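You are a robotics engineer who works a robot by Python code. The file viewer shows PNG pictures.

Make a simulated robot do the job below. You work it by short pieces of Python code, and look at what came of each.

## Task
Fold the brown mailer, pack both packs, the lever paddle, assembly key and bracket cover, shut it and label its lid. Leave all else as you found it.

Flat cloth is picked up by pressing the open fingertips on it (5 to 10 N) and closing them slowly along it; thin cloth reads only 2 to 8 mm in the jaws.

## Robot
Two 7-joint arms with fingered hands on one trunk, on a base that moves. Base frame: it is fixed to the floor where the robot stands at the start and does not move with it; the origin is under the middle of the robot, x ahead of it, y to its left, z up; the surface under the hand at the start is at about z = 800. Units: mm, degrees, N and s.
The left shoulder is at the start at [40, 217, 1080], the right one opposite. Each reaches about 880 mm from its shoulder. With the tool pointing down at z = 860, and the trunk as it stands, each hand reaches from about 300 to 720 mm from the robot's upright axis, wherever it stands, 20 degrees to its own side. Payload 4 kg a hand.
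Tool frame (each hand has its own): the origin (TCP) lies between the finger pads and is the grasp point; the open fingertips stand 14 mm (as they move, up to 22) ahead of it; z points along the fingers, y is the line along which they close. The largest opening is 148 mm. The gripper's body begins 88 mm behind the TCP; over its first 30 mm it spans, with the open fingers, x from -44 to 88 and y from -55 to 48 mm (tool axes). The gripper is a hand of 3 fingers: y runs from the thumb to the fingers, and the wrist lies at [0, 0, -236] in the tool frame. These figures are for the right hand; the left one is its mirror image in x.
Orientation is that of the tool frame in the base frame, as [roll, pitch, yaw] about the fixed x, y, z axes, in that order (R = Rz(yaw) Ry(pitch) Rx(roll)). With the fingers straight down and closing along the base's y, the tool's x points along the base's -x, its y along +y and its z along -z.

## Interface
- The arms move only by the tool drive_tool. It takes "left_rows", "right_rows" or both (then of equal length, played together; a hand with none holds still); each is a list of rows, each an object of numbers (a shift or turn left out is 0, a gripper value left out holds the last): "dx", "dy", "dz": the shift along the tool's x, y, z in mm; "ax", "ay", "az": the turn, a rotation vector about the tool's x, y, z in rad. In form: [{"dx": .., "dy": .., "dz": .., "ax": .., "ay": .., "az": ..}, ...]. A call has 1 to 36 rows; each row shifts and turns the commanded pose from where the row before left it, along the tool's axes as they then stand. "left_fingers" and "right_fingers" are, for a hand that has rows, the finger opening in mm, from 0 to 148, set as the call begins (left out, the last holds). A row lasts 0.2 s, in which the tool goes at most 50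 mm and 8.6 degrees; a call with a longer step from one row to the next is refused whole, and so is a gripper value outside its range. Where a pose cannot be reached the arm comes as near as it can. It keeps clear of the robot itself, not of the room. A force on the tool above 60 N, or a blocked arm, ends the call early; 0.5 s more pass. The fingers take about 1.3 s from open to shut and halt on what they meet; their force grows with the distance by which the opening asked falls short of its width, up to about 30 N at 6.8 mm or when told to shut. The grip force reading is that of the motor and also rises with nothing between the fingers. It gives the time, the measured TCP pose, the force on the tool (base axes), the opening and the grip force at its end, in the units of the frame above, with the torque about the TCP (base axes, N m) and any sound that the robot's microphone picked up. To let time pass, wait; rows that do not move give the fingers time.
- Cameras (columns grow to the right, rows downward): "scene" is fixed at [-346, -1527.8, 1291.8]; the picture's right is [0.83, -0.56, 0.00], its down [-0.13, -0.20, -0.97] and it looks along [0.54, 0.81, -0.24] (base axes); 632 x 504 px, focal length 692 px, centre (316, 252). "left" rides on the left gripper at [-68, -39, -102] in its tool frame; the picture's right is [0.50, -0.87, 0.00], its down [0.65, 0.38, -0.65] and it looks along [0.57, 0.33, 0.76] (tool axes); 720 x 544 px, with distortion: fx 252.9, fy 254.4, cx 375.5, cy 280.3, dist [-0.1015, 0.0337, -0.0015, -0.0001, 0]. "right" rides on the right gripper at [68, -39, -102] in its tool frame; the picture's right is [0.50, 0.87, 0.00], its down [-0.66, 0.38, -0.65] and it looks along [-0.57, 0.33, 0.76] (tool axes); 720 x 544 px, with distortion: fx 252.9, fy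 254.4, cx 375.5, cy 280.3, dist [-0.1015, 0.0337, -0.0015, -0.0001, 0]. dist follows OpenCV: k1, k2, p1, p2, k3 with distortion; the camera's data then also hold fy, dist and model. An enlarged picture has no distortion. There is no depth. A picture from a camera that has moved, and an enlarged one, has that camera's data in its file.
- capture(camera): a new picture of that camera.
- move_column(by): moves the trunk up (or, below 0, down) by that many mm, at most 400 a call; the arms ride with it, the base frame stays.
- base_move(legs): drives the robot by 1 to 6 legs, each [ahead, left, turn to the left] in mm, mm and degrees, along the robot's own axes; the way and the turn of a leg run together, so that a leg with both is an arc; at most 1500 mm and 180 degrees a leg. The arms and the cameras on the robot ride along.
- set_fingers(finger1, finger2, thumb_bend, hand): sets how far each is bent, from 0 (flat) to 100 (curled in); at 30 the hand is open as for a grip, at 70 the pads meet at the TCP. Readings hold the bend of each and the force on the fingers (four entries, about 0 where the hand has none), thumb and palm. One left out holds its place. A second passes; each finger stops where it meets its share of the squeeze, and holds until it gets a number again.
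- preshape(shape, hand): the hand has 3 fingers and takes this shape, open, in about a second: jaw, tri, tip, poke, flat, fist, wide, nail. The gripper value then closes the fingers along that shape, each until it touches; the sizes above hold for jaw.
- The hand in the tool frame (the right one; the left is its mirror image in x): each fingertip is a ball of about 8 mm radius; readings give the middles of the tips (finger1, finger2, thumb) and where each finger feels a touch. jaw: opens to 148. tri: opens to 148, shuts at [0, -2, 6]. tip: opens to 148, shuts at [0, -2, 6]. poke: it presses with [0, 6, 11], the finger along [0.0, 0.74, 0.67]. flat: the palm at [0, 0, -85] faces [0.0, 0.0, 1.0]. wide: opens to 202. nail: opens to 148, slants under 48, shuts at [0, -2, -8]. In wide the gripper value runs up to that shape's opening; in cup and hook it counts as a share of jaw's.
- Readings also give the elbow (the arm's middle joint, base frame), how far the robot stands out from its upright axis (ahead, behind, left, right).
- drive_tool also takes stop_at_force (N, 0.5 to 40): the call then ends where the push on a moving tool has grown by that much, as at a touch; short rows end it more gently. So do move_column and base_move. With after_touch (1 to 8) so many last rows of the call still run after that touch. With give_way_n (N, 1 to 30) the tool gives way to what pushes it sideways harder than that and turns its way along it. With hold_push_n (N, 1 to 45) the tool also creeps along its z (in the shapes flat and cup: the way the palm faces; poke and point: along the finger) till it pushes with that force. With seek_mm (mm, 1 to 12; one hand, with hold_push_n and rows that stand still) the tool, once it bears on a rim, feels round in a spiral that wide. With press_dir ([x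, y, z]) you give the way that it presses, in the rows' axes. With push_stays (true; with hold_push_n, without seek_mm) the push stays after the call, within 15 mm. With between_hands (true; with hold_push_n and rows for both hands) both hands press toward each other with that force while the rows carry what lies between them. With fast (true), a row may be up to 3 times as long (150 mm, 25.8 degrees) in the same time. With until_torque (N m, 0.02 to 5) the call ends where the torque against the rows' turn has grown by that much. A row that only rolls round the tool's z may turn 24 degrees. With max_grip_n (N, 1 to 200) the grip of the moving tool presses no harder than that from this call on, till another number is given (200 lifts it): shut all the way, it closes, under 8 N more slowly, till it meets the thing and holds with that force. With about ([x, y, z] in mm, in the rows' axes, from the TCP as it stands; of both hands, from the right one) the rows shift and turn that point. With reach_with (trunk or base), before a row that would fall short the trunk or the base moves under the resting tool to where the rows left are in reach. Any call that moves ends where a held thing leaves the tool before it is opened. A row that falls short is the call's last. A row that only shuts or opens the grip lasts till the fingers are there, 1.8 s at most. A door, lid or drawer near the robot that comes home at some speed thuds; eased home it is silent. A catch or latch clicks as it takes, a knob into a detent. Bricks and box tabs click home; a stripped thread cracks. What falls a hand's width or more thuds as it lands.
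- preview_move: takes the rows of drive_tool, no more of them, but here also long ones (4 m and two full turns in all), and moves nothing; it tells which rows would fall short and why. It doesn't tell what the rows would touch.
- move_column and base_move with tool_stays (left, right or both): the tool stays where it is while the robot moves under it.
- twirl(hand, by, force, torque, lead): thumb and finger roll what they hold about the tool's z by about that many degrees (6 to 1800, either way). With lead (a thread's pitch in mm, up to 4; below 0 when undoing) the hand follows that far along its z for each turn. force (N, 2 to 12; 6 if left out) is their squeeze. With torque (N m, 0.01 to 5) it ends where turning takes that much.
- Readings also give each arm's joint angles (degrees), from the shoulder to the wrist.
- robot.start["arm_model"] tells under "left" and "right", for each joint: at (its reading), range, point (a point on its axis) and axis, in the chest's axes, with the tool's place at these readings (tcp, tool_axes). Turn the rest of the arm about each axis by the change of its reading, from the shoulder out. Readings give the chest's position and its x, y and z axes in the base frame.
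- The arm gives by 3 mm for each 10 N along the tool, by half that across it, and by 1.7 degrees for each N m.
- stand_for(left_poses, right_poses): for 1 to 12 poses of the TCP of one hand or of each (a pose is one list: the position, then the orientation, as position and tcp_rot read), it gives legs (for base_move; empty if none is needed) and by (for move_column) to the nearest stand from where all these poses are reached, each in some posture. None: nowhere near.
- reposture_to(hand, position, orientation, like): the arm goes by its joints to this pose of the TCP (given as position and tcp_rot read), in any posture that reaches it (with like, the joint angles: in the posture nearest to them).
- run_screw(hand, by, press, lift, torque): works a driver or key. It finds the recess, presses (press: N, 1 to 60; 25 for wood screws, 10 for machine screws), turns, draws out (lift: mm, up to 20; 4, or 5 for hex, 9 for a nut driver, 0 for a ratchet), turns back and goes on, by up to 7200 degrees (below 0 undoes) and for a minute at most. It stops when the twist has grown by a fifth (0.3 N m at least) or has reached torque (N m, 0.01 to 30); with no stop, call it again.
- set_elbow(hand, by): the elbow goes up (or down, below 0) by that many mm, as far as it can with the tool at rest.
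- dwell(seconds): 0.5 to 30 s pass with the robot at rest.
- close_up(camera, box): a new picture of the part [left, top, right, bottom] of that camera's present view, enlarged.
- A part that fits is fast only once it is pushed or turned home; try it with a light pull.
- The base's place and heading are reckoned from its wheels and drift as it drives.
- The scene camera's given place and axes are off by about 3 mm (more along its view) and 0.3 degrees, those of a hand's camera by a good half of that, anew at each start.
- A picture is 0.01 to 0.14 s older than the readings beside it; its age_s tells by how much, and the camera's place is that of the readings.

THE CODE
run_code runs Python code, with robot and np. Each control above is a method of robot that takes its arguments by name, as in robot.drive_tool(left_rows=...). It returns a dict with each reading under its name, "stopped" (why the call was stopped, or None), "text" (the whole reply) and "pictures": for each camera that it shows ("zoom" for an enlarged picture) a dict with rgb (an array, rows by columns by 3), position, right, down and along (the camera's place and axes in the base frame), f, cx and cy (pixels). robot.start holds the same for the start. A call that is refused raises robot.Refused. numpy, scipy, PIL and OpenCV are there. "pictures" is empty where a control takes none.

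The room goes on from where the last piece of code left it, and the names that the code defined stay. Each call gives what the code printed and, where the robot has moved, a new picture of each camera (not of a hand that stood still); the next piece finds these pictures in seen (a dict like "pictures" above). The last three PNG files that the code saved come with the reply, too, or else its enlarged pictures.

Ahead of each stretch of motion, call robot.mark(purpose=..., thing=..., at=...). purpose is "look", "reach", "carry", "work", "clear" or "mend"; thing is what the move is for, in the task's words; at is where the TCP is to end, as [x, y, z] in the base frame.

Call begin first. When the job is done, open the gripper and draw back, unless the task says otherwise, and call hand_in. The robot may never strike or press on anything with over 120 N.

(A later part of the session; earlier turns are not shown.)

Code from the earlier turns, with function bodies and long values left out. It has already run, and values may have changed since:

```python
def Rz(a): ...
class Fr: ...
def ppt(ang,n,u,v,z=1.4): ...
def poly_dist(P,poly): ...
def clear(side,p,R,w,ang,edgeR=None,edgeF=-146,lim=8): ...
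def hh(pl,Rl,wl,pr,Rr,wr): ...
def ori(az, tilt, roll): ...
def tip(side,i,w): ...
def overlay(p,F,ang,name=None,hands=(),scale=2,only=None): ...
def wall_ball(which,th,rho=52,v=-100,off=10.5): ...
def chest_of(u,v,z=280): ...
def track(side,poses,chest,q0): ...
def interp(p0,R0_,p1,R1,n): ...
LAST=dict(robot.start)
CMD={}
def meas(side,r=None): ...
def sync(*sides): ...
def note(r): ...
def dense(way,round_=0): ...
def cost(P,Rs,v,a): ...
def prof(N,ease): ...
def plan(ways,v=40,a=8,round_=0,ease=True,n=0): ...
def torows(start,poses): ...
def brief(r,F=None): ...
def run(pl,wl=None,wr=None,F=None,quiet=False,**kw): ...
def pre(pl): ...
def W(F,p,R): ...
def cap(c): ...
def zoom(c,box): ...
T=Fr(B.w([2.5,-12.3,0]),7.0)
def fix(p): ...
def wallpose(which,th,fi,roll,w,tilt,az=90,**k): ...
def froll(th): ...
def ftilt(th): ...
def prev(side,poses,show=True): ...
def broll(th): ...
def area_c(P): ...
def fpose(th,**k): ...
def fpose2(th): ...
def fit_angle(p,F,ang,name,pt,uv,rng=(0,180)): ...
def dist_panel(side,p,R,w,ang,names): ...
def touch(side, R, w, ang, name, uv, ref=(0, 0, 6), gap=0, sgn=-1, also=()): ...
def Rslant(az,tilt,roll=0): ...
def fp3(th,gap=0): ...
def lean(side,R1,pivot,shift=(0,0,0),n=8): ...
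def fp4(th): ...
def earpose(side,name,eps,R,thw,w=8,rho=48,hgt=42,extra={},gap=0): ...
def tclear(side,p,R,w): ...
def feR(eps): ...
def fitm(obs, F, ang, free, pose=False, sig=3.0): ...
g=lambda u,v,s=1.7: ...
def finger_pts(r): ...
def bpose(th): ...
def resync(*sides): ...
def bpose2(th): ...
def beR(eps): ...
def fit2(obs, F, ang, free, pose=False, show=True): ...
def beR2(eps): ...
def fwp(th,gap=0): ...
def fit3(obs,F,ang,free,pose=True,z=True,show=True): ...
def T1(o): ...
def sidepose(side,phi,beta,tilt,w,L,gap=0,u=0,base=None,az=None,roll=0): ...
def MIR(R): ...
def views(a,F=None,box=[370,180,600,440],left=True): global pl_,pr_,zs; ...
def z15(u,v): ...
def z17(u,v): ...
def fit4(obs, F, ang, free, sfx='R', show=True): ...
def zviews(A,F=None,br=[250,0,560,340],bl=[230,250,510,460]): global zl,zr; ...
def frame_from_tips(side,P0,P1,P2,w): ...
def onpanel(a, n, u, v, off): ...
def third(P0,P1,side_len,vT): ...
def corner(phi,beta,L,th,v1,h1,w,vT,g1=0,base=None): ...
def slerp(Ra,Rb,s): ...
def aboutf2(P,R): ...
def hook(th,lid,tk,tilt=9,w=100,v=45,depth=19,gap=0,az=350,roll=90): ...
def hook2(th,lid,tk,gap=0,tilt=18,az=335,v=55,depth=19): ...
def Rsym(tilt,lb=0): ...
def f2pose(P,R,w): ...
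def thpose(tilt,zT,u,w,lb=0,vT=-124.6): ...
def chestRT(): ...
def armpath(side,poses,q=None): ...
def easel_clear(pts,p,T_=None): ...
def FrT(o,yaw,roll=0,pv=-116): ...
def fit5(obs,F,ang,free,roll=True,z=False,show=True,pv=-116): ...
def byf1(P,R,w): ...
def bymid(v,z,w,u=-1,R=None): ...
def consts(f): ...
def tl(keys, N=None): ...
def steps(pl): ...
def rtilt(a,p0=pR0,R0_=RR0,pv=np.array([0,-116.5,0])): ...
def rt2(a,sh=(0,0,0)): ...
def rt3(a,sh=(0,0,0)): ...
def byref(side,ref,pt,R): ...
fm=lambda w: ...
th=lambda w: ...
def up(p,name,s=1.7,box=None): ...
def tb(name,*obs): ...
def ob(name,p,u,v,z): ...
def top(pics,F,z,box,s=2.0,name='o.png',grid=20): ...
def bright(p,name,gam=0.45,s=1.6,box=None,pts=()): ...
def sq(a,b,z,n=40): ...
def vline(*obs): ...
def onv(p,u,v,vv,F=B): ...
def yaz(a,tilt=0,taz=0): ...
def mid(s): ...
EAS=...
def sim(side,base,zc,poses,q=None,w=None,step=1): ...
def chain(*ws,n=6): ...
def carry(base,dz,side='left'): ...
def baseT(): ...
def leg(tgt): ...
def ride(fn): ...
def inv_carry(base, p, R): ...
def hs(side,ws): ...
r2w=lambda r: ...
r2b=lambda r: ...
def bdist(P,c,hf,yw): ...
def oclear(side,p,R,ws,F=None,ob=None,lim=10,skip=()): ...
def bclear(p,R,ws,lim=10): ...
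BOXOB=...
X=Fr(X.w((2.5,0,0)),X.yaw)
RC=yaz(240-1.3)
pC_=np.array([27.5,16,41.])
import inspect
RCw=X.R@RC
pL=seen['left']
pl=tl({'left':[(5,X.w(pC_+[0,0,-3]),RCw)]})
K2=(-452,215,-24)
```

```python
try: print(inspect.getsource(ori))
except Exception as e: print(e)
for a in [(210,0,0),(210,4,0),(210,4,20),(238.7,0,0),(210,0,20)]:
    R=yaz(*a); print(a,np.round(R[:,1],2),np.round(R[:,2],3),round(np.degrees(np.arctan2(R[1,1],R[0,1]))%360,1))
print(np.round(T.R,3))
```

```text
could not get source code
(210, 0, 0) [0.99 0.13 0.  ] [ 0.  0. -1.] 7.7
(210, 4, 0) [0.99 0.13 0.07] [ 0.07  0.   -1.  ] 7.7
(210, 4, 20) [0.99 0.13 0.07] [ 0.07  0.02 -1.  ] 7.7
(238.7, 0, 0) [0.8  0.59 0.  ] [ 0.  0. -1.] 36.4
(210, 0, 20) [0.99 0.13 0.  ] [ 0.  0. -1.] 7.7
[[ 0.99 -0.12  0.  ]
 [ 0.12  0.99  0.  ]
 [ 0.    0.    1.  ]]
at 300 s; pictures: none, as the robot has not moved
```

```python
R0=np.diag([-1.,1,-1])
print(np.abs(yaz(238.7)-RC).max())
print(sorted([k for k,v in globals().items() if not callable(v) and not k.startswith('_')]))
RK=T.R@yaz(210,4,20)
pUp=X.w((0,40,300))
ps=chain((X.w(pC_),RCw),(X.w((22,18,130)),RCw),(pUp,T.R@yaz(230)),n=3)
q=sim('left',(-455,183,-0.1),1165,ps,step=2)
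q=sim('left',K2,1165,[ps[-1]],q=q)
ps=chain(ps[-1],(T.w((80,330,340)),T.R@yaz(220)),(T.w((130,470,335)),T.R@yaz(215)),(T.w((225,625,200)),RK),(T.w((255,638,32)),RK),n=4)
q=sim('left',K2,1165,ps,q=q)
```

```text
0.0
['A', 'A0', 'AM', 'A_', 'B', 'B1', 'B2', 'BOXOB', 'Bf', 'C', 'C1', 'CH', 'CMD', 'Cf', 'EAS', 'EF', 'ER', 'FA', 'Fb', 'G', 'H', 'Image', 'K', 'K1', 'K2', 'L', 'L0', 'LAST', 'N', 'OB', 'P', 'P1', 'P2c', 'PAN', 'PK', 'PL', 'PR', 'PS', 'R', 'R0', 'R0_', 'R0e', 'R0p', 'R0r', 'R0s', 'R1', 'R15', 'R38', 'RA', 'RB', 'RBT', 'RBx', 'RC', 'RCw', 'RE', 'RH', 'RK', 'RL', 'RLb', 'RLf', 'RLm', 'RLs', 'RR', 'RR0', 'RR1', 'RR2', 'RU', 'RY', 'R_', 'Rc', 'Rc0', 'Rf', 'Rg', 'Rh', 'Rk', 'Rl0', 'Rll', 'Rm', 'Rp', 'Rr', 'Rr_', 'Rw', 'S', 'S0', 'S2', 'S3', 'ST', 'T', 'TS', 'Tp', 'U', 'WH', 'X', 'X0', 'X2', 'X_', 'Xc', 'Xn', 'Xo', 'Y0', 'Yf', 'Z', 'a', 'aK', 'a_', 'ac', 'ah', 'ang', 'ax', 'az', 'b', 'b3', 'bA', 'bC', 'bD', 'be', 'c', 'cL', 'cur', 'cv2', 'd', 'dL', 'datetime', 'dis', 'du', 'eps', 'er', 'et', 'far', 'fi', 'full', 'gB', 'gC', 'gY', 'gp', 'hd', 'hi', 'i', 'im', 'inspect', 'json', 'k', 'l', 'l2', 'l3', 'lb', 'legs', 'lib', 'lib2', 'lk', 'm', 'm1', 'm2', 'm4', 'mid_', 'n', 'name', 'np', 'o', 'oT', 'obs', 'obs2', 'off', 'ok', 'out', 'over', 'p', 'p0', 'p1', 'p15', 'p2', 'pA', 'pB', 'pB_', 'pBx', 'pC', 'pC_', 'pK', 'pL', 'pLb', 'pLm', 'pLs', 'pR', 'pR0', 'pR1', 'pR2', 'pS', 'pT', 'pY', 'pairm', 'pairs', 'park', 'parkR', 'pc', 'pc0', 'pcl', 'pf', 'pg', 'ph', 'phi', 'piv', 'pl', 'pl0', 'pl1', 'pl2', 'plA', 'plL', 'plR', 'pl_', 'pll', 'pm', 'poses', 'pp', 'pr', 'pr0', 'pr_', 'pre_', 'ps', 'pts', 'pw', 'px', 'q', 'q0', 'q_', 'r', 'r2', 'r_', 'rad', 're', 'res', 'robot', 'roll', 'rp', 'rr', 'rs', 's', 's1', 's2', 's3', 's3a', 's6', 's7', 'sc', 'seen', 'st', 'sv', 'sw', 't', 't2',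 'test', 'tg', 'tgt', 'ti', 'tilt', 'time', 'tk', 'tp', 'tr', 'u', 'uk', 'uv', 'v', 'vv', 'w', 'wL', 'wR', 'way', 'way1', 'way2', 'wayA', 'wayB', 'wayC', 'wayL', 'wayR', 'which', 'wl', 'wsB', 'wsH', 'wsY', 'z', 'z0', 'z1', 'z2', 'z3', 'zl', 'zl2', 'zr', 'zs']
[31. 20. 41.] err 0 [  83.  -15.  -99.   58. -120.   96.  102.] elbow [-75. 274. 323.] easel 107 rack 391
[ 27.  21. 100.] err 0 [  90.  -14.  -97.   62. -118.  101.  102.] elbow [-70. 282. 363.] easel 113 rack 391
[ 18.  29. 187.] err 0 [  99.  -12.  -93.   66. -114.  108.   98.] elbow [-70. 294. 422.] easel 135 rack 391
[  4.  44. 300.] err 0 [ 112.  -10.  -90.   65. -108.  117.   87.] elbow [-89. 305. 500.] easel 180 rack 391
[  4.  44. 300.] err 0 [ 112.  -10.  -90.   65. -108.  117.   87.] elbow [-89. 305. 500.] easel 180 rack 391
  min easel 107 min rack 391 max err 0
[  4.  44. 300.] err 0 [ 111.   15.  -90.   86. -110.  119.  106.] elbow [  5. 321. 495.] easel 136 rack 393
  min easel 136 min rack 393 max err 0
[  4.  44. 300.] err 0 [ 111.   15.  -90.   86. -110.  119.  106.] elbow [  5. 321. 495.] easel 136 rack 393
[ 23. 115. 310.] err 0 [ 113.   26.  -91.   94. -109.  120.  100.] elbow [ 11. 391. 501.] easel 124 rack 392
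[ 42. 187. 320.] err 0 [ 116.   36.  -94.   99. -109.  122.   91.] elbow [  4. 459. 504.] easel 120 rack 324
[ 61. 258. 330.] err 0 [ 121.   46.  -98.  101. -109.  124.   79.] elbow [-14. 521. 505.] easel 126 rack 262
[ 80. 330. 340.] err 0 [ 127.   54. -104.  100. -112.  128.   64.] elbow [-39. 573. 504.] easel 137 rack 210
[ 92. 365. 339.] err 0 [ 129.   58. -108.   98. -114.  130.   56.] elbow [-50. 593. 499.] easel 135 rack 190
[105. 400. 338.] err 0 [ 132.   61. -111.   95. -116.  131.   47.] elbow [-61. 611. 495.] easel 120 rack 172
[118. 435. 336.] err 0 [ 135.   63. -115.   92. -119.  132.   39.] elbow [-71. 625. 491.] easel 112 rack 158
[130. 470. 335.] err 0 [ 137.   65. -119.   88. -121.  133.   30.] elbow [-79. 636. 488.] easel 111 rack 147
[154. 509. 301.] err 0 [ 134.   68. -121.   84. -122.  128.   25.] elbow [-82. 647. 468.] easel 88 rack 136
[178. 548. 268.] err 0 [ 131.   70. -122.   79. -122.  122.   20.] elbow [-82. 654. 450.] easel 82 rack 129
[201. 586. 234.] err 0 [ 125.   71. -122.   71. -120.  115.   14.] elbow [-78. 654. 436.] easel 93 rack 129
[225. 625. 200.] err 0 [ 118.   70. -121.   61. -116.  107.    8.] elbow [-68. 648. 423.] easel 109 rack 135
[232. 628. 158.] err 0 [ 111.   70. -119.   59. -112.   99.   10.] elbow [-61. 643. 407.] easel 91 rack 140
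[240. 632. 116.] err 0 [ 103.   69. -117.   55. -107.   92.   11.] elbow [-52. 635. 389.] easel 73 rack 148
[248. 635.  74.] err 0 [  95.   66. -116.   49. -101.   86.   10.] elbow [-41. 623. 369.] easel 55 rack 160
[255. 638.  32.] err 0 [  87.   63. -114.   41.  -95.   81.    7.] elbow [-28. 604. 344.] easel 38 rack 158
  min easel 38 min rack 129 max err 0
at 300 s; pictures: none, as the robot has not moved
```

```python
robot.mark(purpose='clear',thing='bracket cover',at=[float(x) for x in pUp])
p0=CMD['left'][0]
pl=tl({'left':[(2,p0+[0,0,0.3],RCw),(5,X.w((27,16,70)),RCw),(8,X.w((20,19,150)),RCw),(13,pUp,T.R@yaz(230))]})
steps(pl)
r=run(pl,wl=78,F=X)
```

```text
left 13 max mm 40.1 max deg 2.3
t 303.9 stopped: None
  left pos [ 548.5 -333.8 1100.8] box [  2.02  38.91 300.8 ] err [ 2.12 -0.87  0.8 ] 0.3 F [-0.1, 0.3, 0.8] T [0.03, -0.01, -0.04] w 78.3 g 0.1 ff [0.0, 0.0, 0.1, 0.0, 0.1, 0.0]
  right pos [ 519.5 -632.  1087.8] box [ -59.02 -254.42  287.8 ] err [ 0.38  0.45 -2.2 ] 0.4 F [0.0, -0.2, -0.6] T [0.03, 0.01, -0.02] w 68.8 g 0.0 ff [0.1, 0.0, 0.0, 0.0, 0.0, 0.1]
  | left joints allow a turn about the tool's z of: [260.0, -90.0]
at 304 s; pictures: scene, left
```

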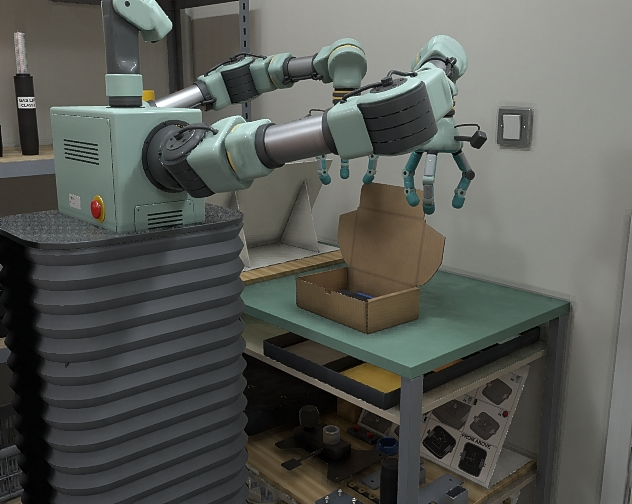

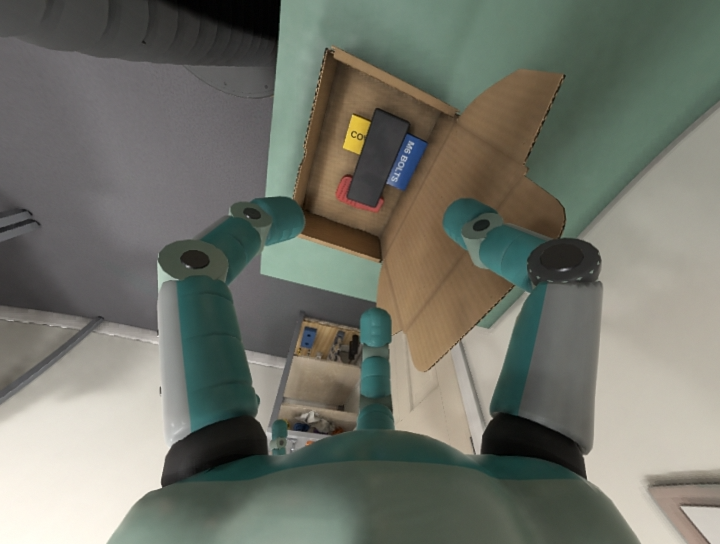

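```python
pPre=seen['left']; zPre=zoom('left',[250,20,590,380])
lg=leg(K2); print(lg, LAST['right_elbow'] if 'right_elbow' in LAST else [k for k in LAST])
robot.mark(purpose='reach',thing='assembly key',at=[float(x) for x in T.w((255,638,32))])
r=ride(lambda: robot.base_move(legs=[lg],tool_stays='left'))
print(X.l(CMD['left'][0]).round(1), T.l(CMD['right'][0]).round(0), LAST['left_joint angles'])
```

```text
[-3.76464948178624, 31.940973246055137, -23.9] [293.3, -785.6, 1250.9]
None [-450.1  214.9  -23.6] [79.1, -220.9, 1166.9] []
[  1.   39.3 300.3] [-266. -341.  289.] [110.7, 15.1, -89.0, 87.7, -111.0, 119.6, 107.1]
at 308 s; pictures: scene, right, 569_zoom.png
```

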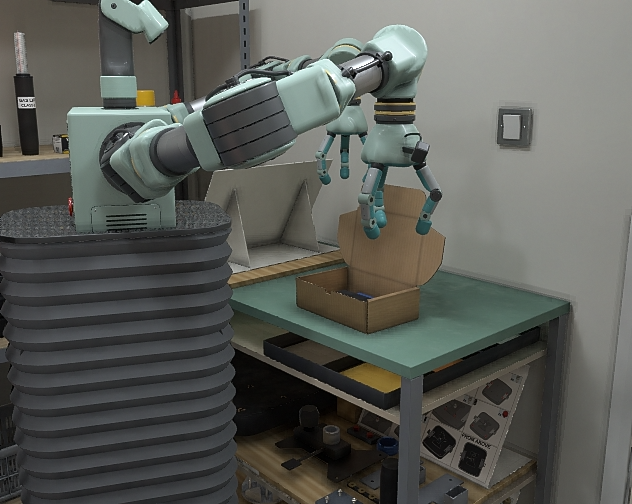

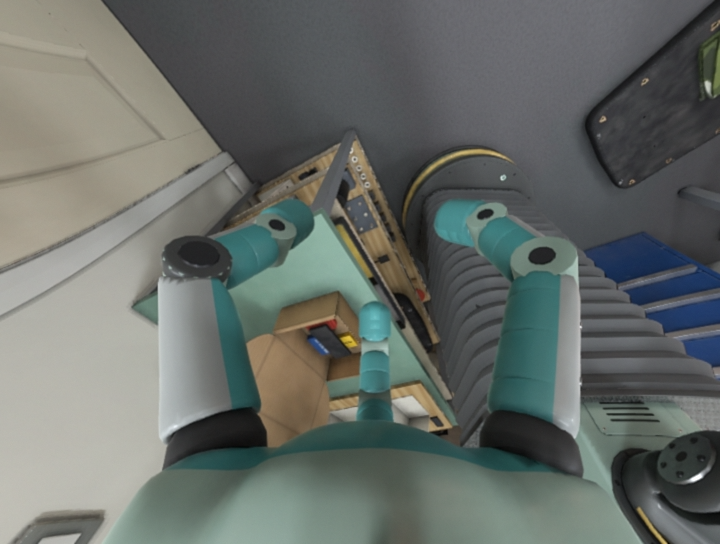

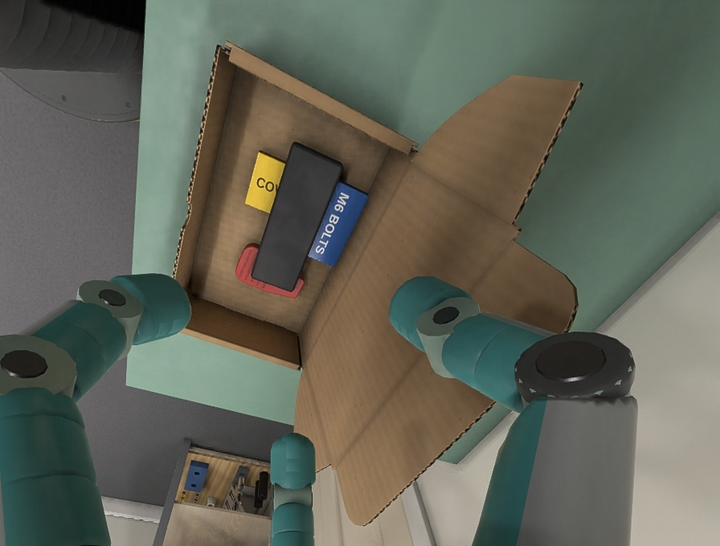

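```python
zPost=zoom('left',[250,20,590,380])
top([zPre],X,40,(-110,110,-140,140),s=2.5,name='o1.png')
top([zPost],X,40,(-110,110,-140,140),s=2.5,name='o2.png')
```

```text
at 308 s; pictures: o1.png, o2.png
```

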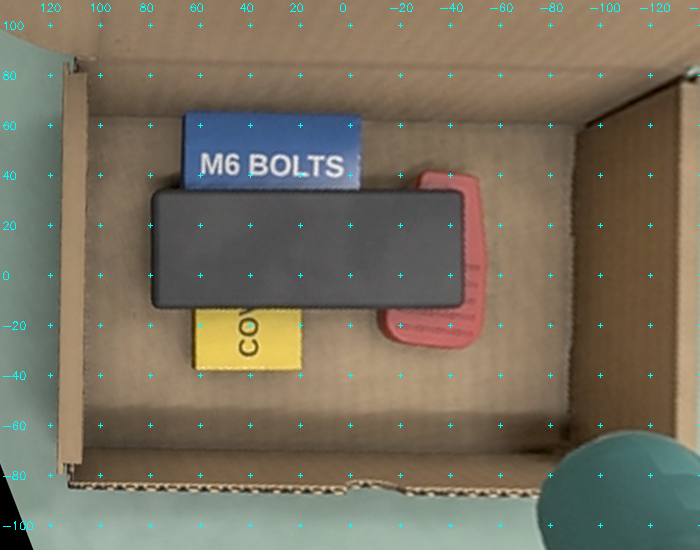

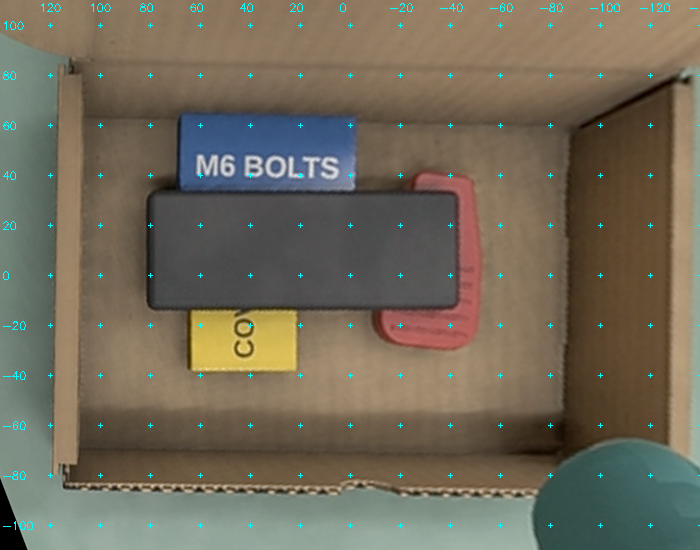

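```python
X0_=X; X=FrT(*(T.l(X0_.w((-0.5,2,0)))[:2]),6.2) if False else X
pKp=T.w((243,640,125))
pl=tl({'left':[(7,T.w((70,300,340)),T.R@yaz(221)),(11,T.w((130,470,335)),T.R@yaz(215)),(16,T.w((215,612,222)),RK),(20,pKp,RK)]})
steps(pl); pre(pl)
q=sim('left',baseT(),1166,pl['left'],step=4)
for p,R in pl['left']: print(T.l(p).round(0),oclear('left',p,R,(78,78,78),lim=40,skip=('cover','board')))
```

```text
left 20 max mm 50.7 max deg 1.7
20 rows; preview: every row is in reach
left fingertips at the last pose, as now bent (base frame): [[667.0, 306.0, 914.0], [717.0, 241.0, 916.0], [748.0, 316.0, 921.0]]
[  7.  53. 302.] err 0 [ 111.   16.  -90.   87. -111.  120.  105.] elbow [  7. 328. 495.] easel 134 rack 392
[ 45. 209. 332.] err 0 [ 118.   39.  -94.  100. -109.  124.   87.] elbow [ -0. 478. 509.] easel 124 rack 305
[ 98. 388. 339.] err 0 [ 130.   60. -109.   97. -116.  131.   51.] elbow [-57. 607. 496.] easel 125 rack 176
[166. 540. 305.] err 0 [ 135.   69. -122.   80. -124.  128.   18.] elbow [-85. 652. 468.] easel 106 rack 131
[225. 623. 194.] err 0 [ 117.   70. -120.   62. -116.  106.    9.] elbow [-68. 650. 421.] easel 104 rack 133
[243. 640. 125.] err 0 [ 103.   68. -117.   52. -107.   94.    8.] elbow [-50. 634. 392.] easel 85 rack 149
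  min easel 85 min rack 127 max err 0
[  7.  53. 302.] {}
[ 13.  78. 308.] {}
[ 22. 115. 316.] {}
[ 33. 160. 324.] {}
[ 45. 209. 332.] {}
[ 58. 257. 338.] {}
[ 70. 300. 340.] {}
[ 83. 342. 340.] {}
[ 98. 388. 339.] {}
[114. 431. 337.] {}
[130. 470. 335.] {}
[147. 505. 326.] {'easel': (34.5, 'f2d')}
[166. 540. 305.] {'easel': (30.9, 'f2d')}
[186. 571. 278.] {'easel': (44.0, 'f2d')}
[202. 596. 248.] {}
[215. 612. 222.] {}
[225. 623. 194.] {}
[234. 632. 162.] {'easel': (39.5, 'f2d')}
[240. 638. 136.] {'easel': (31.5, 'f2d')}
[243. 640. 125.] {'disp': (38.3, 'f1d'), 'easel': (28.8, 'f2d')}
at 308 s; pictures: scene
```

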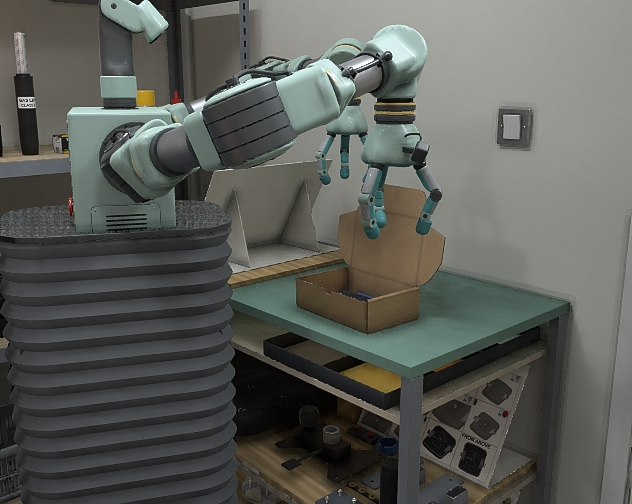

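```python
pl=tl({'left':[(8,T.w((70,300,340)),T.R@yaz(221)),(12,T.w((130,470,338)),T.R@yaz(215)),(17,T.w((215,614,226)),RK),(21,pKp,RK)]})
steps(pl)
r=run(pl,wl=50,F=T)
zK=zoom('left',[270,110,480,330])
```

```text
left 21 max mm 47.7 max deg 1.7
t 313.4 stopped: None
  left pos [709.6 287.6 925.7] box [241.19 639.97 125.7 ] err [-1.79 -0.25  0.7 ] 0.4 F [0.3, -0.4, -0.1] T [-0.01, 0.0, 0.0] w 49.9 g 0.0 ff [0.0, 0.1, 0.0, 0.1, 0.1, 0.0]
  right pos [ 327.5 -746.8 1088.5] box [-264.12 -340.15  288.5 ] err [ 2.   1.1 -0.3] 0.1 F [0.6, 0.2, -0.4] T [0.0, 0.04, 0.02] w 68.8 g 0.1 ff [0.0, 0.0, 0.0, 0.0, 0.0, 0.0]
  | left joints allow a turn about the tool's z of: [180.0, -160.0]
at 313 s; pictures: scene, left, 576_zoom.png
```

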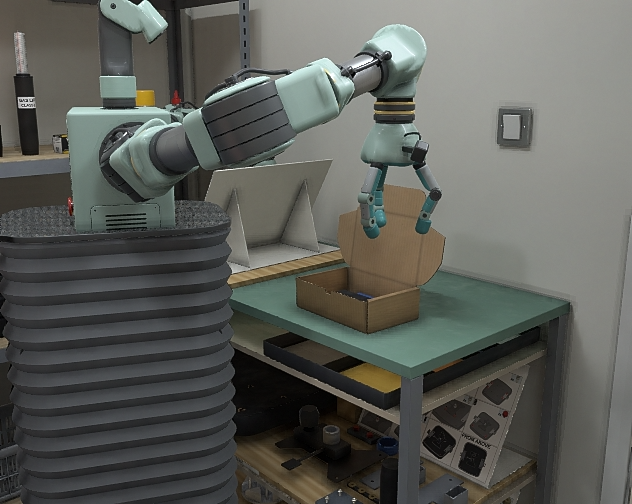

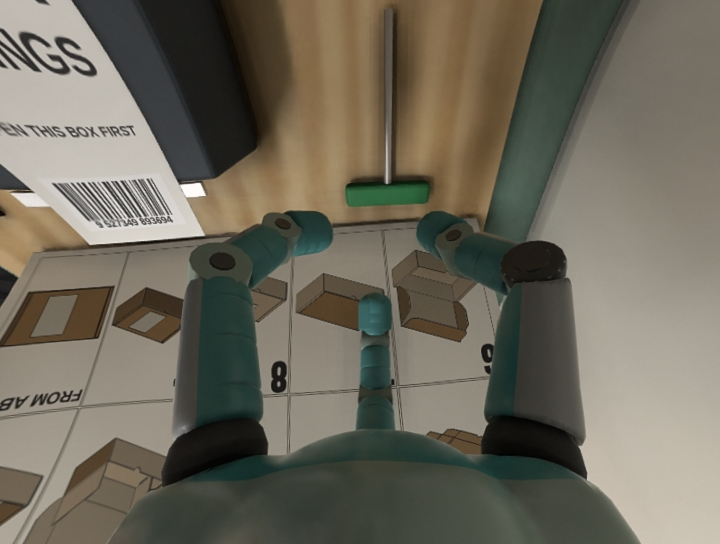

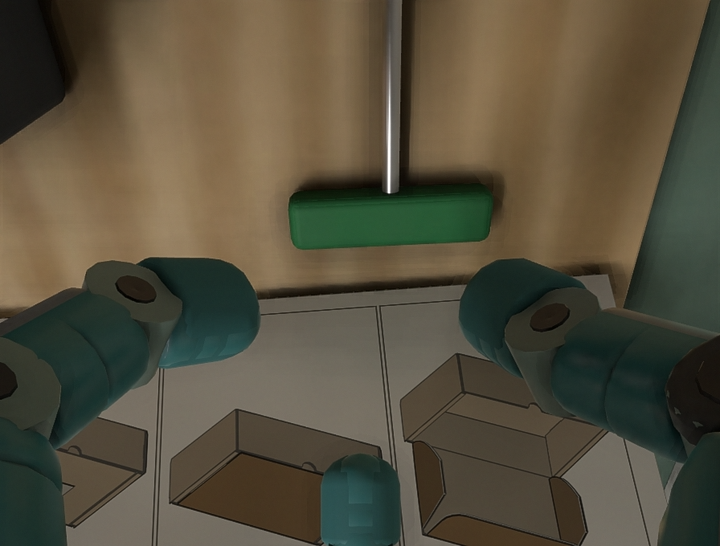

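```python
pK2=seen['left']
zLab=zoom('left',[0,0,280,280])
zSheet=zoom('left',[0,230,250,440])
top([zK],T,31,(190,320,580,700),s=5,name='o1.png',grid=10)
top([zK],T,17,(190,320,580,700),s=5,name='o2.png',grid=10)
top([pK2],T,94,(20,200,610,790),s=4,name='o3.png',grid=10)
```

```text
at 313 s; pictures: o1.png, o2.png, o3.png
```

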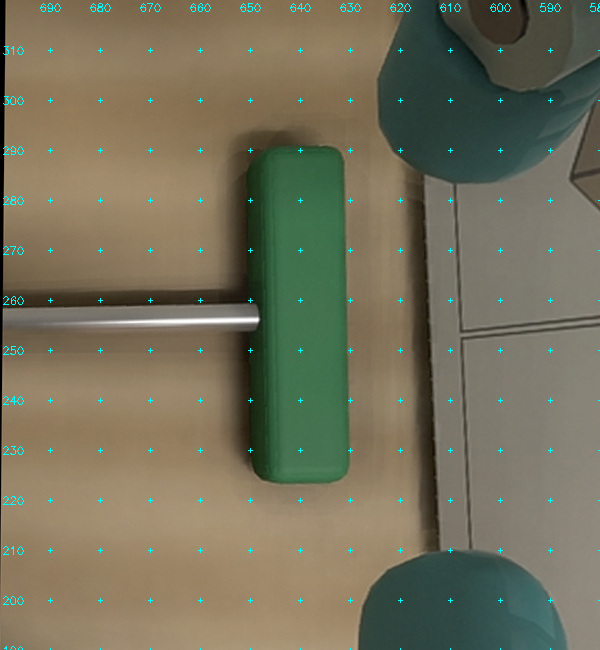

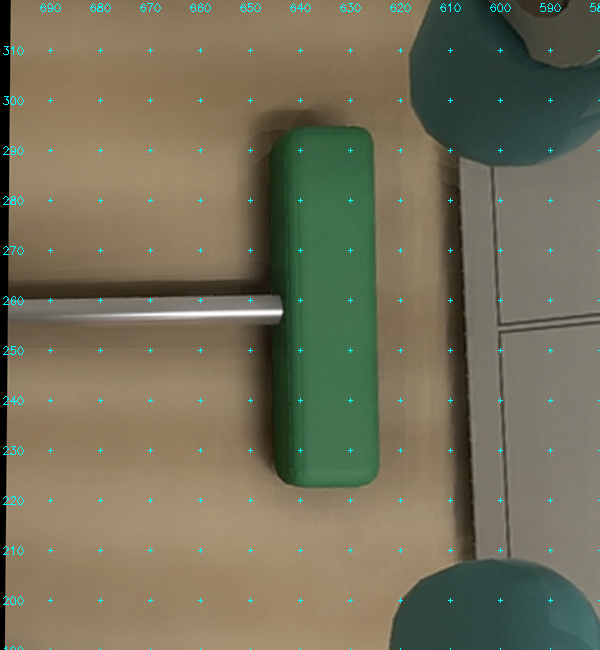

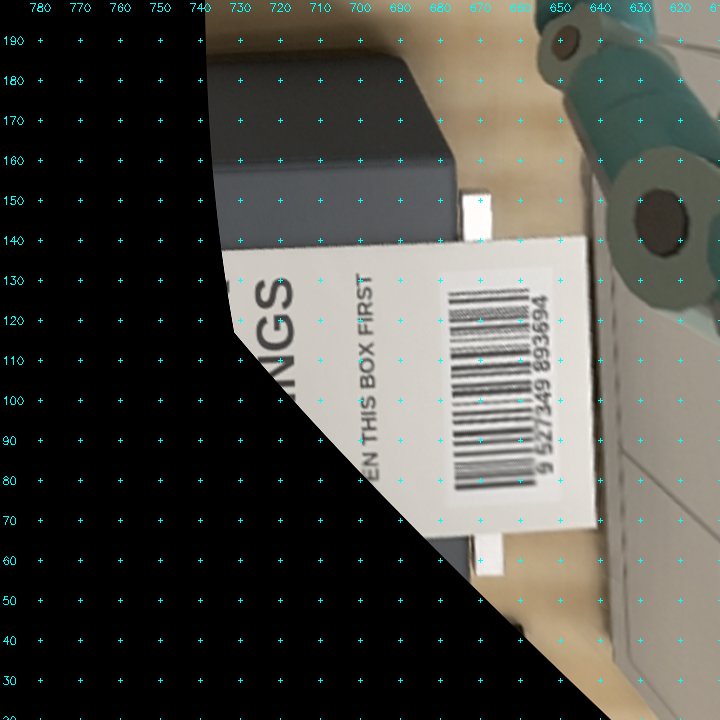

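```python
for tilt_ in (4,2.5):
    RK2=T.R@yaz(211,tilt_,20)
    pKg=T.w((258.5,647,31.2))
    pl=tl({'left':[(3,T.w((256,650,72)),RK2),(7,pKg,RK2)]})
    steps(pl); q=sim('left',baseT(),1166,pl['left'],step=3)
    for p,R in pl['left']: print(T.l(p).round(0),oclear('left',p,R,(42,42,42),lim=20,skip=('cover',)))
pre(pl)
```

```text
left 7 max mm 23.9 max deg 0.5
[246. 643. 114.] err 0 [ 100.   67. -114.   50. -107.   93.    8.] elbow [-46. 631. 385.] easel 82 rack 152
[257. 649.  58.] err 0 [  89.   63. -111.   40.  -99.   85.    5.] elbow [-29. 608. 353.] easel 60 rack 146
[258. 647.  31.] err 0 [  84.   61. -110.   37.  -96.   82.    5.] elbow [-24. 599. 337.] easel 45 rack 149
[258. 647.  31.] err 0 [  84.   61. -110.   37.  -96.   82.    5.] elbow [-24. 599. 337.] easel 45 rack 149
  min easel 45 min rack 146 max err 0
[246. 643. 114.] {}
[252. 647.  92.] {}
[256. 650.  72.] {'easel': (23.0, 'f2p')}
[257. 649.  58.] {'easel': (16.4, 'f2p')}
[258. 648.  45.] {'board': (14.2, 'f1d'), 'easel': (8.1, 'f2p')}
[258. 647.  35.] {'board': (4.3, 'f1d'), 'easel': (4.6, 'f2m')}
[258. 647.  31.] {'board': (0.4, 'f1d'), 'easel': (1.8, 'f2p')}
left 7 max mm 23.9 max deg 0.9
[246. 643. 114.] err 0 [ 100.   67. -114.   49. -107.   93.    7.] elbow [-45. 629. 385.] easel 82 rack 152
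[257. 649.  58.] err 0 [  88.   61. -111.   35.  -98.   88.    1.] elbow [-22. 597. 350.] easel 61 rack 144
[258. 647.  31.] err 0 [  83.   59. -110.   31.  -95.   85.    0.] elbow [-17. 587. 333.] easel 46 rack 147
[258. 647.  31.] err 0 [  83.   59. -110.   31.  -95.   85.    0.] elbow [-17. 587. 333.] easel 46 rack 147
  min easel 46 min rack 144 max err 0
[246. 643. 114.] {}
[252. 647.  92.] {}
[256. 650.  72.] {'easel': (23.4, 'f2p')}
[257. 649.  58.] {'easel': (16.6, 'f2p')}
[258. 648.  45.] {'board': (14.7, 'f1d'), 'easel': (8.4, 'f2p')}
[258. 647.  35.] {'board': (4.8, 'f1d'), 'easel': (4.8, 'f2m')}
[258. 647.  31.] {'board': (0.9, 'f1d'), 'easel': (2.1, 'f2p')}
7 rows; preview: every row is in reach
left fingertips at the last pose, as now bent (base frame): [[695.0, 308.0, 823.0], [730.0, 264.0, 823.0], [751.0, 317.0, 825.0]]
at 313 s; pictures: scene
```

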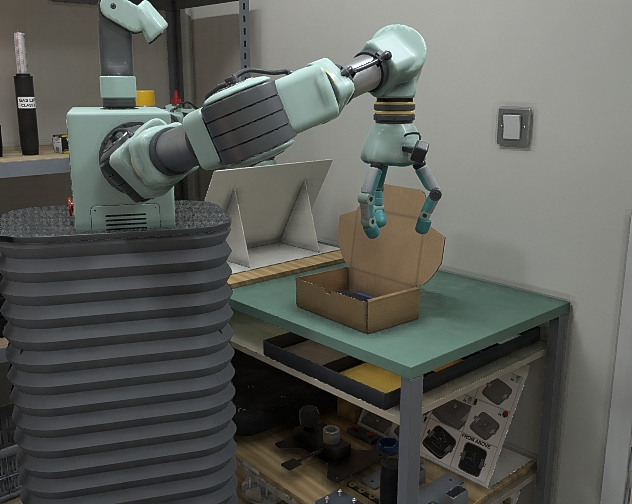

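```python
E_=EAS[(abs(EAS[:,0]-257)<12)&(EAS[:,2]<30)]; print(E_.round(0))
RK2=T.R@yaz(211,3.5,10)
pl=tl({'left':[(2.5,T.w((255,648,80)),RK2),(5,T.w((258.8,647.5,54)),RK2)]})
steps(pl)
r=run(pl,wl=42,F=T)
zK2=zoom('left',[250,60,500,360])
for k in LAST:
    if 'left' in k and 'tip' in k: print(k,LAST[k])
top([zK2],T,31,(200,320,590,700),s=5,name='o1.png',grid=10)
```

```text
[[259. 603.  15.]]
left 5 max mm 24.7 max deg 0.7
t 314.7 stopped: None
  left pos [723.9 295.2 852.5] box [256.31 645.77  52.5 ] err [-2.26 -2.02 -1.5 ] 0.3 F [0.3, 0.5, 0.8] T [-0.02, 0.02, -0.02] w 41.9 g 0.0 ff [0.0, 0.0, 0.0, 0.0, 0.0, 0.1]
  right pos [ 327.6 -746.7 1088.6] box [-264.01 -340.06  288.6 ] err [ 2.1  1.2 -0.2] 0.1 F [-0.3, -0.8, -0.1] T [0.02, 0.02, 0.01] w 68.8 g 0.1 ff [0.1, 0.0, 0.0, 0.1, 0.0, 0.0]
  | left joints allow a turn about the tool's z of: [170.0, -160.0]
left_fingertips [[-25.6, 14.1, 5.6], [24.9, 13.9, 6.7], [-0.2, -29.5, 6.3]]
at 315 s; pictures: scene, left, o1.png
```

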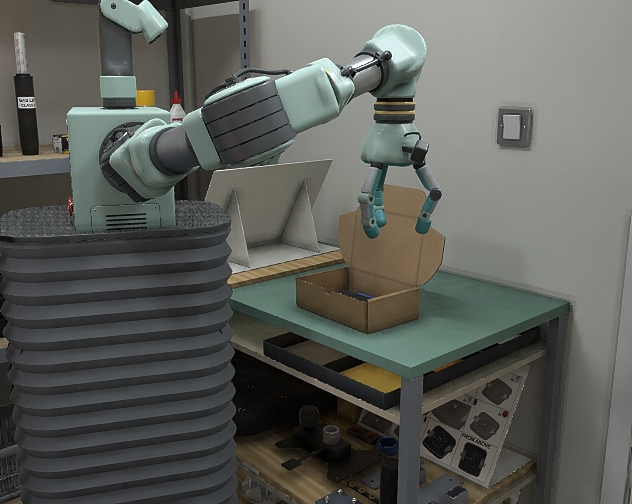

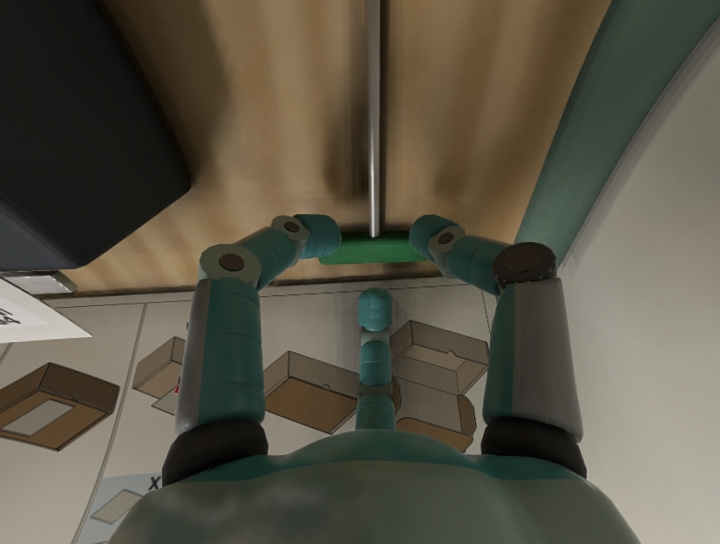

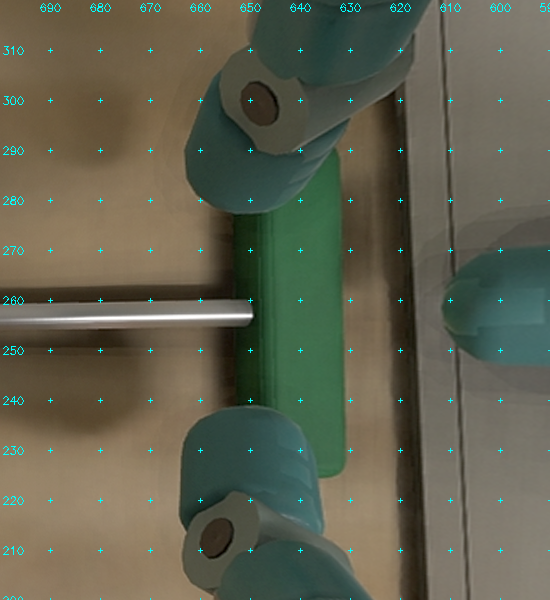

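```python
pl=tl({'left':[(5,T.w((259.8,649.3,32.8)),RK2)]})
r=run(pl,F=T,stop_at_force=3)
if r['stopped'] is None:
    pl=tl({'left':[(2,*CMD['left'])]})
    r=run(pl,wl=16,F=T,max_grip_n=14)
```

```text
t 316.4 stopped: stopped in row 5 (left hand): the force on the tool changed by as much as was asked; the commanded pose now lies on the row's line, as far along as the tool got
  left pos [725.5 297.6 837.5] box [258.19 647.96  37.5 ] err [-1.43 -1.53  4.7 ] 0.3 F [-0.5, 1.1, -0.4] T [-0.03, 0.02, 0.01] w 41.5 g 0.2 ff [0.1, 0.9, 0.0, 0.0, 0.1, 0.0]
  right pos [ 327.5 -746.6 1088.6] box [-264.1  -339.95  288.6 ] err [ 2.   1.3 -0.2] 0.1 F [0.4, -0.2, -0.5] T [0.03, 0.02, 0.02] w 68.8 g 0.0 ff [0.0, 0.1, 0.1, 0.0, 0.0, 0.1]
  | left_touch: [-, [45.0, 25.6, -4.9], -]
  | left joints allow a turn about the tool's z of: [170.0, -170.0]
  | stopped in row 5 (left hand): the force on the tool changed by as much as was asked; the commanded pose now lies on the row's line, as far along as the tool got
at 316 s; pictures: scene, left
```

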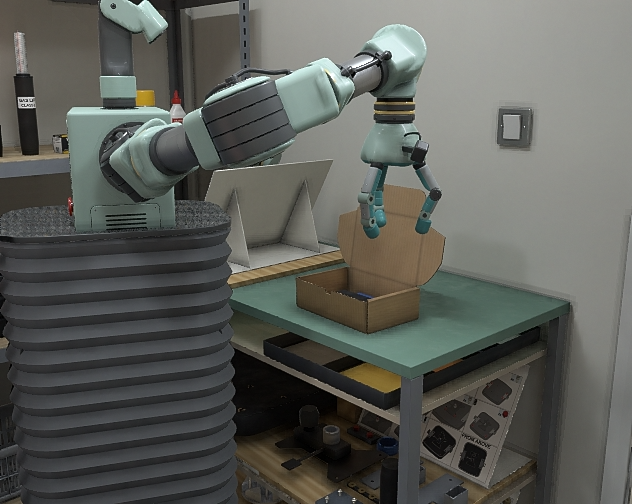

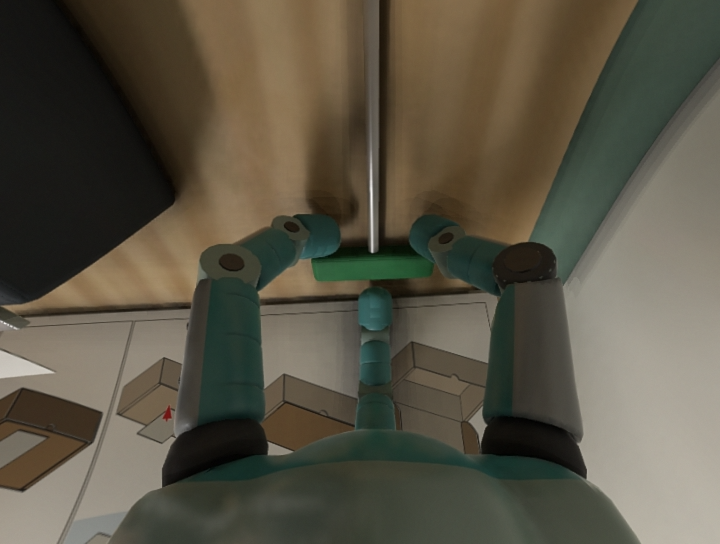

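```python
print(T.l(CMD['left'][0]).round(1))
c0=T.l(CMD['left'][0]); m0=np.array([258.19,647.96,37.5]); dlt=c0-m0; print(dlt)
pl=tl({'left':[(1,T.w(m0+dlt+[0,3.2,-1.5]),RK2),(3,T.w(m0+dlt+[-0.4,5.2,-5.5]),RK2)]})
r=run(pl,F=T,stop_at_force=3)
```

```text
[258.2 648.   37.5]
[-0.  0.  0.]
t 317.6 stopped: None
  left pos [725.9 302.  831.6] box [259.12 652.28  31.6 ] err [ 1.43 -0.71 -0.4 ] 0.3 F [-0.2, 0.2, 0.4] T [-0.01, -0.01, 0.0] w 41.5 g 0.0 ff [0.0, 0.0, 0.0, 0.0, 0.1, 0.0]
  right pos [ 327.5 -746.8 1088.5] box [-264.12 -340.15  288.5 ] err [ 2.   1.1 -0.3] 0.1 F [0.6, -1.2, 0.1] T [0.01, 0.01, -0.03] w 68.8 g 0.1 ff [0.0, 0.1, 0.1, 0.0, 0.1, 0.0]
  | left joints allow a turn about the tool's z of: [170.0, -170.0]
at 318 s; pictures: scene, left
```

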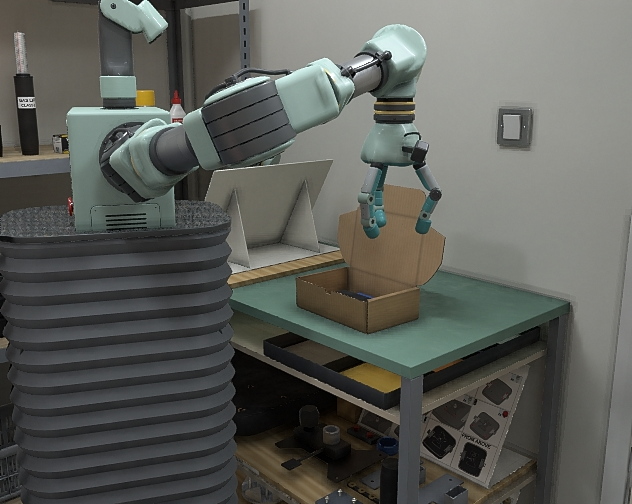

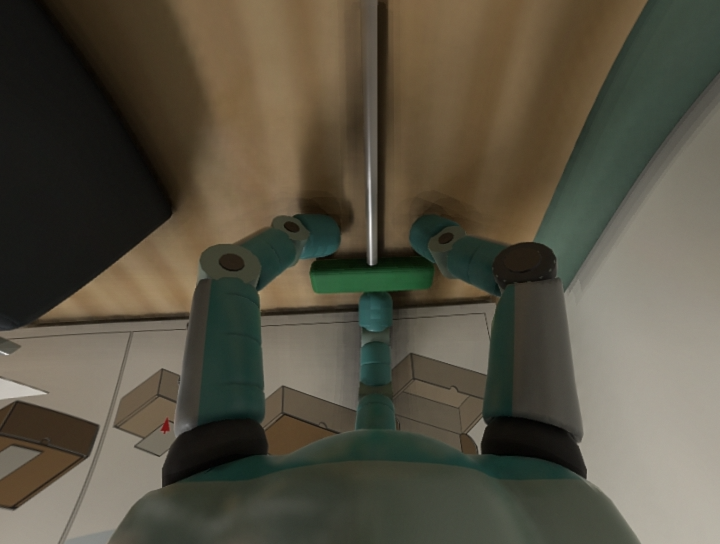

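```python
pl=tl({'left':[(2,*CMD['left'])]})
r=run(pl,wl=16,F=T,max_grip_n=14)
print(LAST['left_fingertips'])
```

```text
t 319.0 stopped: None
  left pos [725.9 302.3 831.7] box [259.16 652.58  31.7 ] err [ 1.43 -0.41 -0.3 ] 0.4 F [-0.3, 0.7, -0.5] T [-0.02, -0.01, 0.0] w 23.7 g 13.8 ff [8.5, 15.3, 0.0, 0.0, 7.8, 0.0]
  right pos [ 327.5 -746.7 1088.6] box [-264.11 -340.05  288.6 ] err [ 2.   1.2 -0.2] 0.1 F [-0.4, -0.3, 0.5] T [0.0, 0.0, 0.01] w 68.8 g 0.0 ff [0.0, 0.1, 0.0, 0.0, 0.0, 0.1]
  | left_touch: [[-7.6, 6.1, 4.9], [13.7, 8.2, 4.3], [3.1, -10.2, 4.2]]
  | left joints allow a turn about the tool's z of: [170.0, -170.0]
[[-12.3, 3.8, 3.0], [17.6, 11.3, 6.8], [-0.9, -13.3, 2.9]]
at 319 s; pictures: scene, left
```

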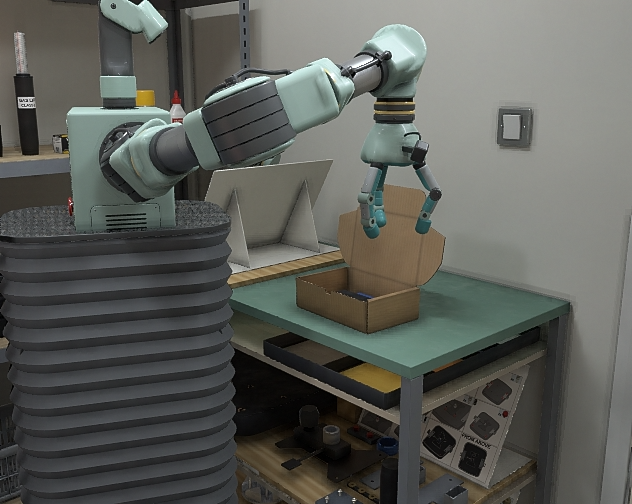

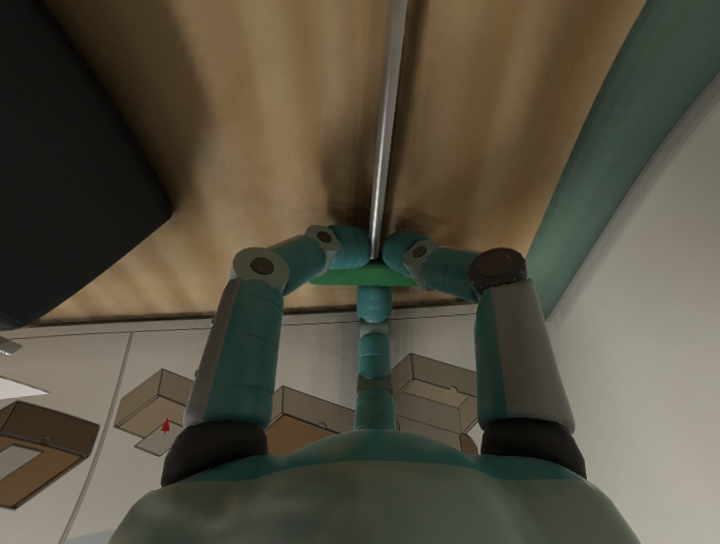

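```python
pG=seen['left']
top([pG],T,22,(200,320,600,780),s=4,name='o1.png',grid=10)
pm_,Rm_=meas('left'); print(T.l(pm_))
```

```text
[259.16 652.58  31.7 ]
at 319 s; pictures: o1.png
```

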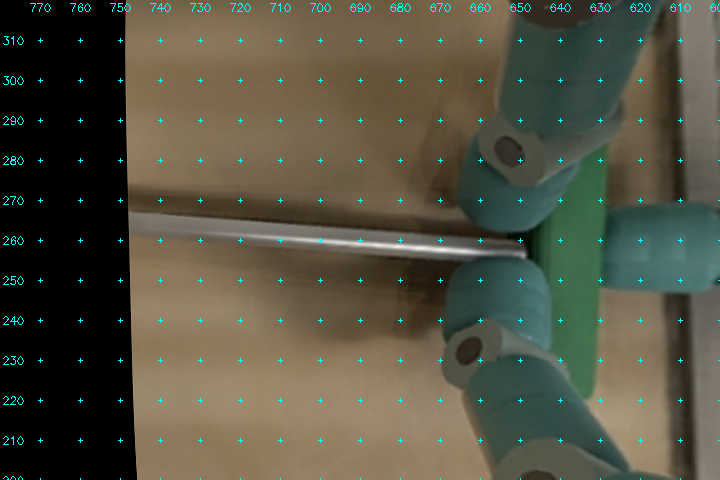

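```python
RKb=Rz(2.9)@RK2
pKb=np.array([11.5+1.2,-28+9.6,58.5])
pl=tl({'left':[(3,T.w((258,658,85)),RK2),(8,T.w((222,625,230)),RK2),(13,T.w((135,485,345)),RK2),(19,X.w((35,250,330)),RKb),(26,X.w((8,15,190)),RKb),(31,X.w(pKb+[0,0,14]),RKb)]})
steps(pl); pre(pl)
q=sim('left',baseT(),1166,pl['left'],step=3)
for p,R in pl['left'][:16]: print(T.l(p).round(0),oclear('left',p,R,(24,24,24),lim=30,skip=('cover','board')))
for p,R in pl['left'][20:]: print(X.l(p).round(0),bclear(X.l(p),X.R.T@R,(24,24,24),lim=30))
print(bclear(pKb,X.R.T@RKb,(44,44,44),lim=30))
```

```text
left 31 max mm 46.1 max deg 0.7
31 rows; preview: every row is in reach
left fingertips at the last pose, as now bent (base frame): [[557.0, -383.0, 868.0], [572.0, -411.0, 866.0], [578.0, -381.0, 870.0]]
[258. 654.  41.] err 0 [  85.   61. -109.   34.  -96.   85.    1.] elbow [-23. 598. 339.] easel 57 rack 138
[256. 656. 110.] err 0 [  97.   64. -113.   40. -103.   93.    1.] elbow [-33. 614. 378.] easel 89 rack 136
[232. 635. 202.] err 0 [ 116.   69. -118.   55. -116.  107.    5.] elbow [-61. 642. 423.] easel 120 rack 141
[192. 584. 289.] err 0 [ 132.   70. -122.   71. -125.  124.    9.] elbow [-83. 655. 458.] easel 122 rack 128
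[135. 485. 345.] err 0 [ 138.   66. -118.   89. -125.  134.   25.] elbow [-86. 645. 486.] easel 123 rack 138
[ 80. 372. 341.] err 0 [ 130.   60. -105.  104. -117.  131.   53.] elbow [-57. 607. 495.] easel 133 rack 176
[ 41. 253. 330.] err 0 [ 120.   45.  -95.  108. -112.  125.   77.] elbow [-13. 520. 506.] easel 126 rack 263
[ 26. 133. 287.] err 0 [ 111.   28.  -91.  101. -113.  118.   91.] elbow [ 17. 407. 488.] easel 114 rack 376
[ 13.  35. 213.] err 0 [ 102.   14.  -92.   91. -118.  112.   98.] elbow [ 19. 310. 441.] easel 113 rack 392
[ 12.  -0. 133.] err 0 [  93.    9.  -95.   85. -123.  106.  101.] elbow [ 16. 275. 386.] easel 104 rack 392
[ 15. -15.  72.] err 0 [  87.    6.  -97.   80. -126.  101.  101.] elbow [ 10. 259. 345.] easel 99 rack 392
[ 15. -15.  72.] err 0 [  87.    6.  -97.   80. -126.  101.  101.] elbow [ 10. 259. 345.] easel 99 rack 392
  min easel 57 min rack 128 max err 0
[258. 654.  41.] {'easel': (16.5, 'f2p')}
[258. 657.  62.] {'easel': (28.1, 'f2p')}
[258. 658.  85.] {}
[256. 656. 110.] {}
[250. 652. 139.] {}
[242. 644. 171.] {}
[232. 635. 202.] {}
[222. 625. 230.] {}
[209. 609. 258.] {}
[192. 584. 289.] {}
[172. 552. 317.] {}
[153. 519. 337.] {}
[135. 485. 345.] {}
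[117. 450. 344.] {}
[ 99. 412. 343.] {}
[ 80. 372. 341.] {}
[ 26. 170. 307.] {}
[ 21. 129. 287.] {}
[ 17.  91. 263.] {}
[ 13.  57. 238.] {}
[ 10.  31. 213.] {}
[  8.  15. 190.] {}
[  8.   5. 164.] {'lid': (21.9, 'thp')}
[  9.  -4. 133.] {'lid': (20.1, 'thp')}
[ 10. -12. 103.] {'lid': (18.5, 'thp')}
[ 12. -17.  81.] {'lid': (17.0, 'thp')}
[ 13. -18.  72.] {'lid': (16.3, 'thp')}
{'back': (22.6, 'thm'), 'lid': (12.0, 'thp'), 'yellow': (29.8, 'f1d'), 'paddle': (27.2, 'f2d')}
at 319 s; pictures: scene
```

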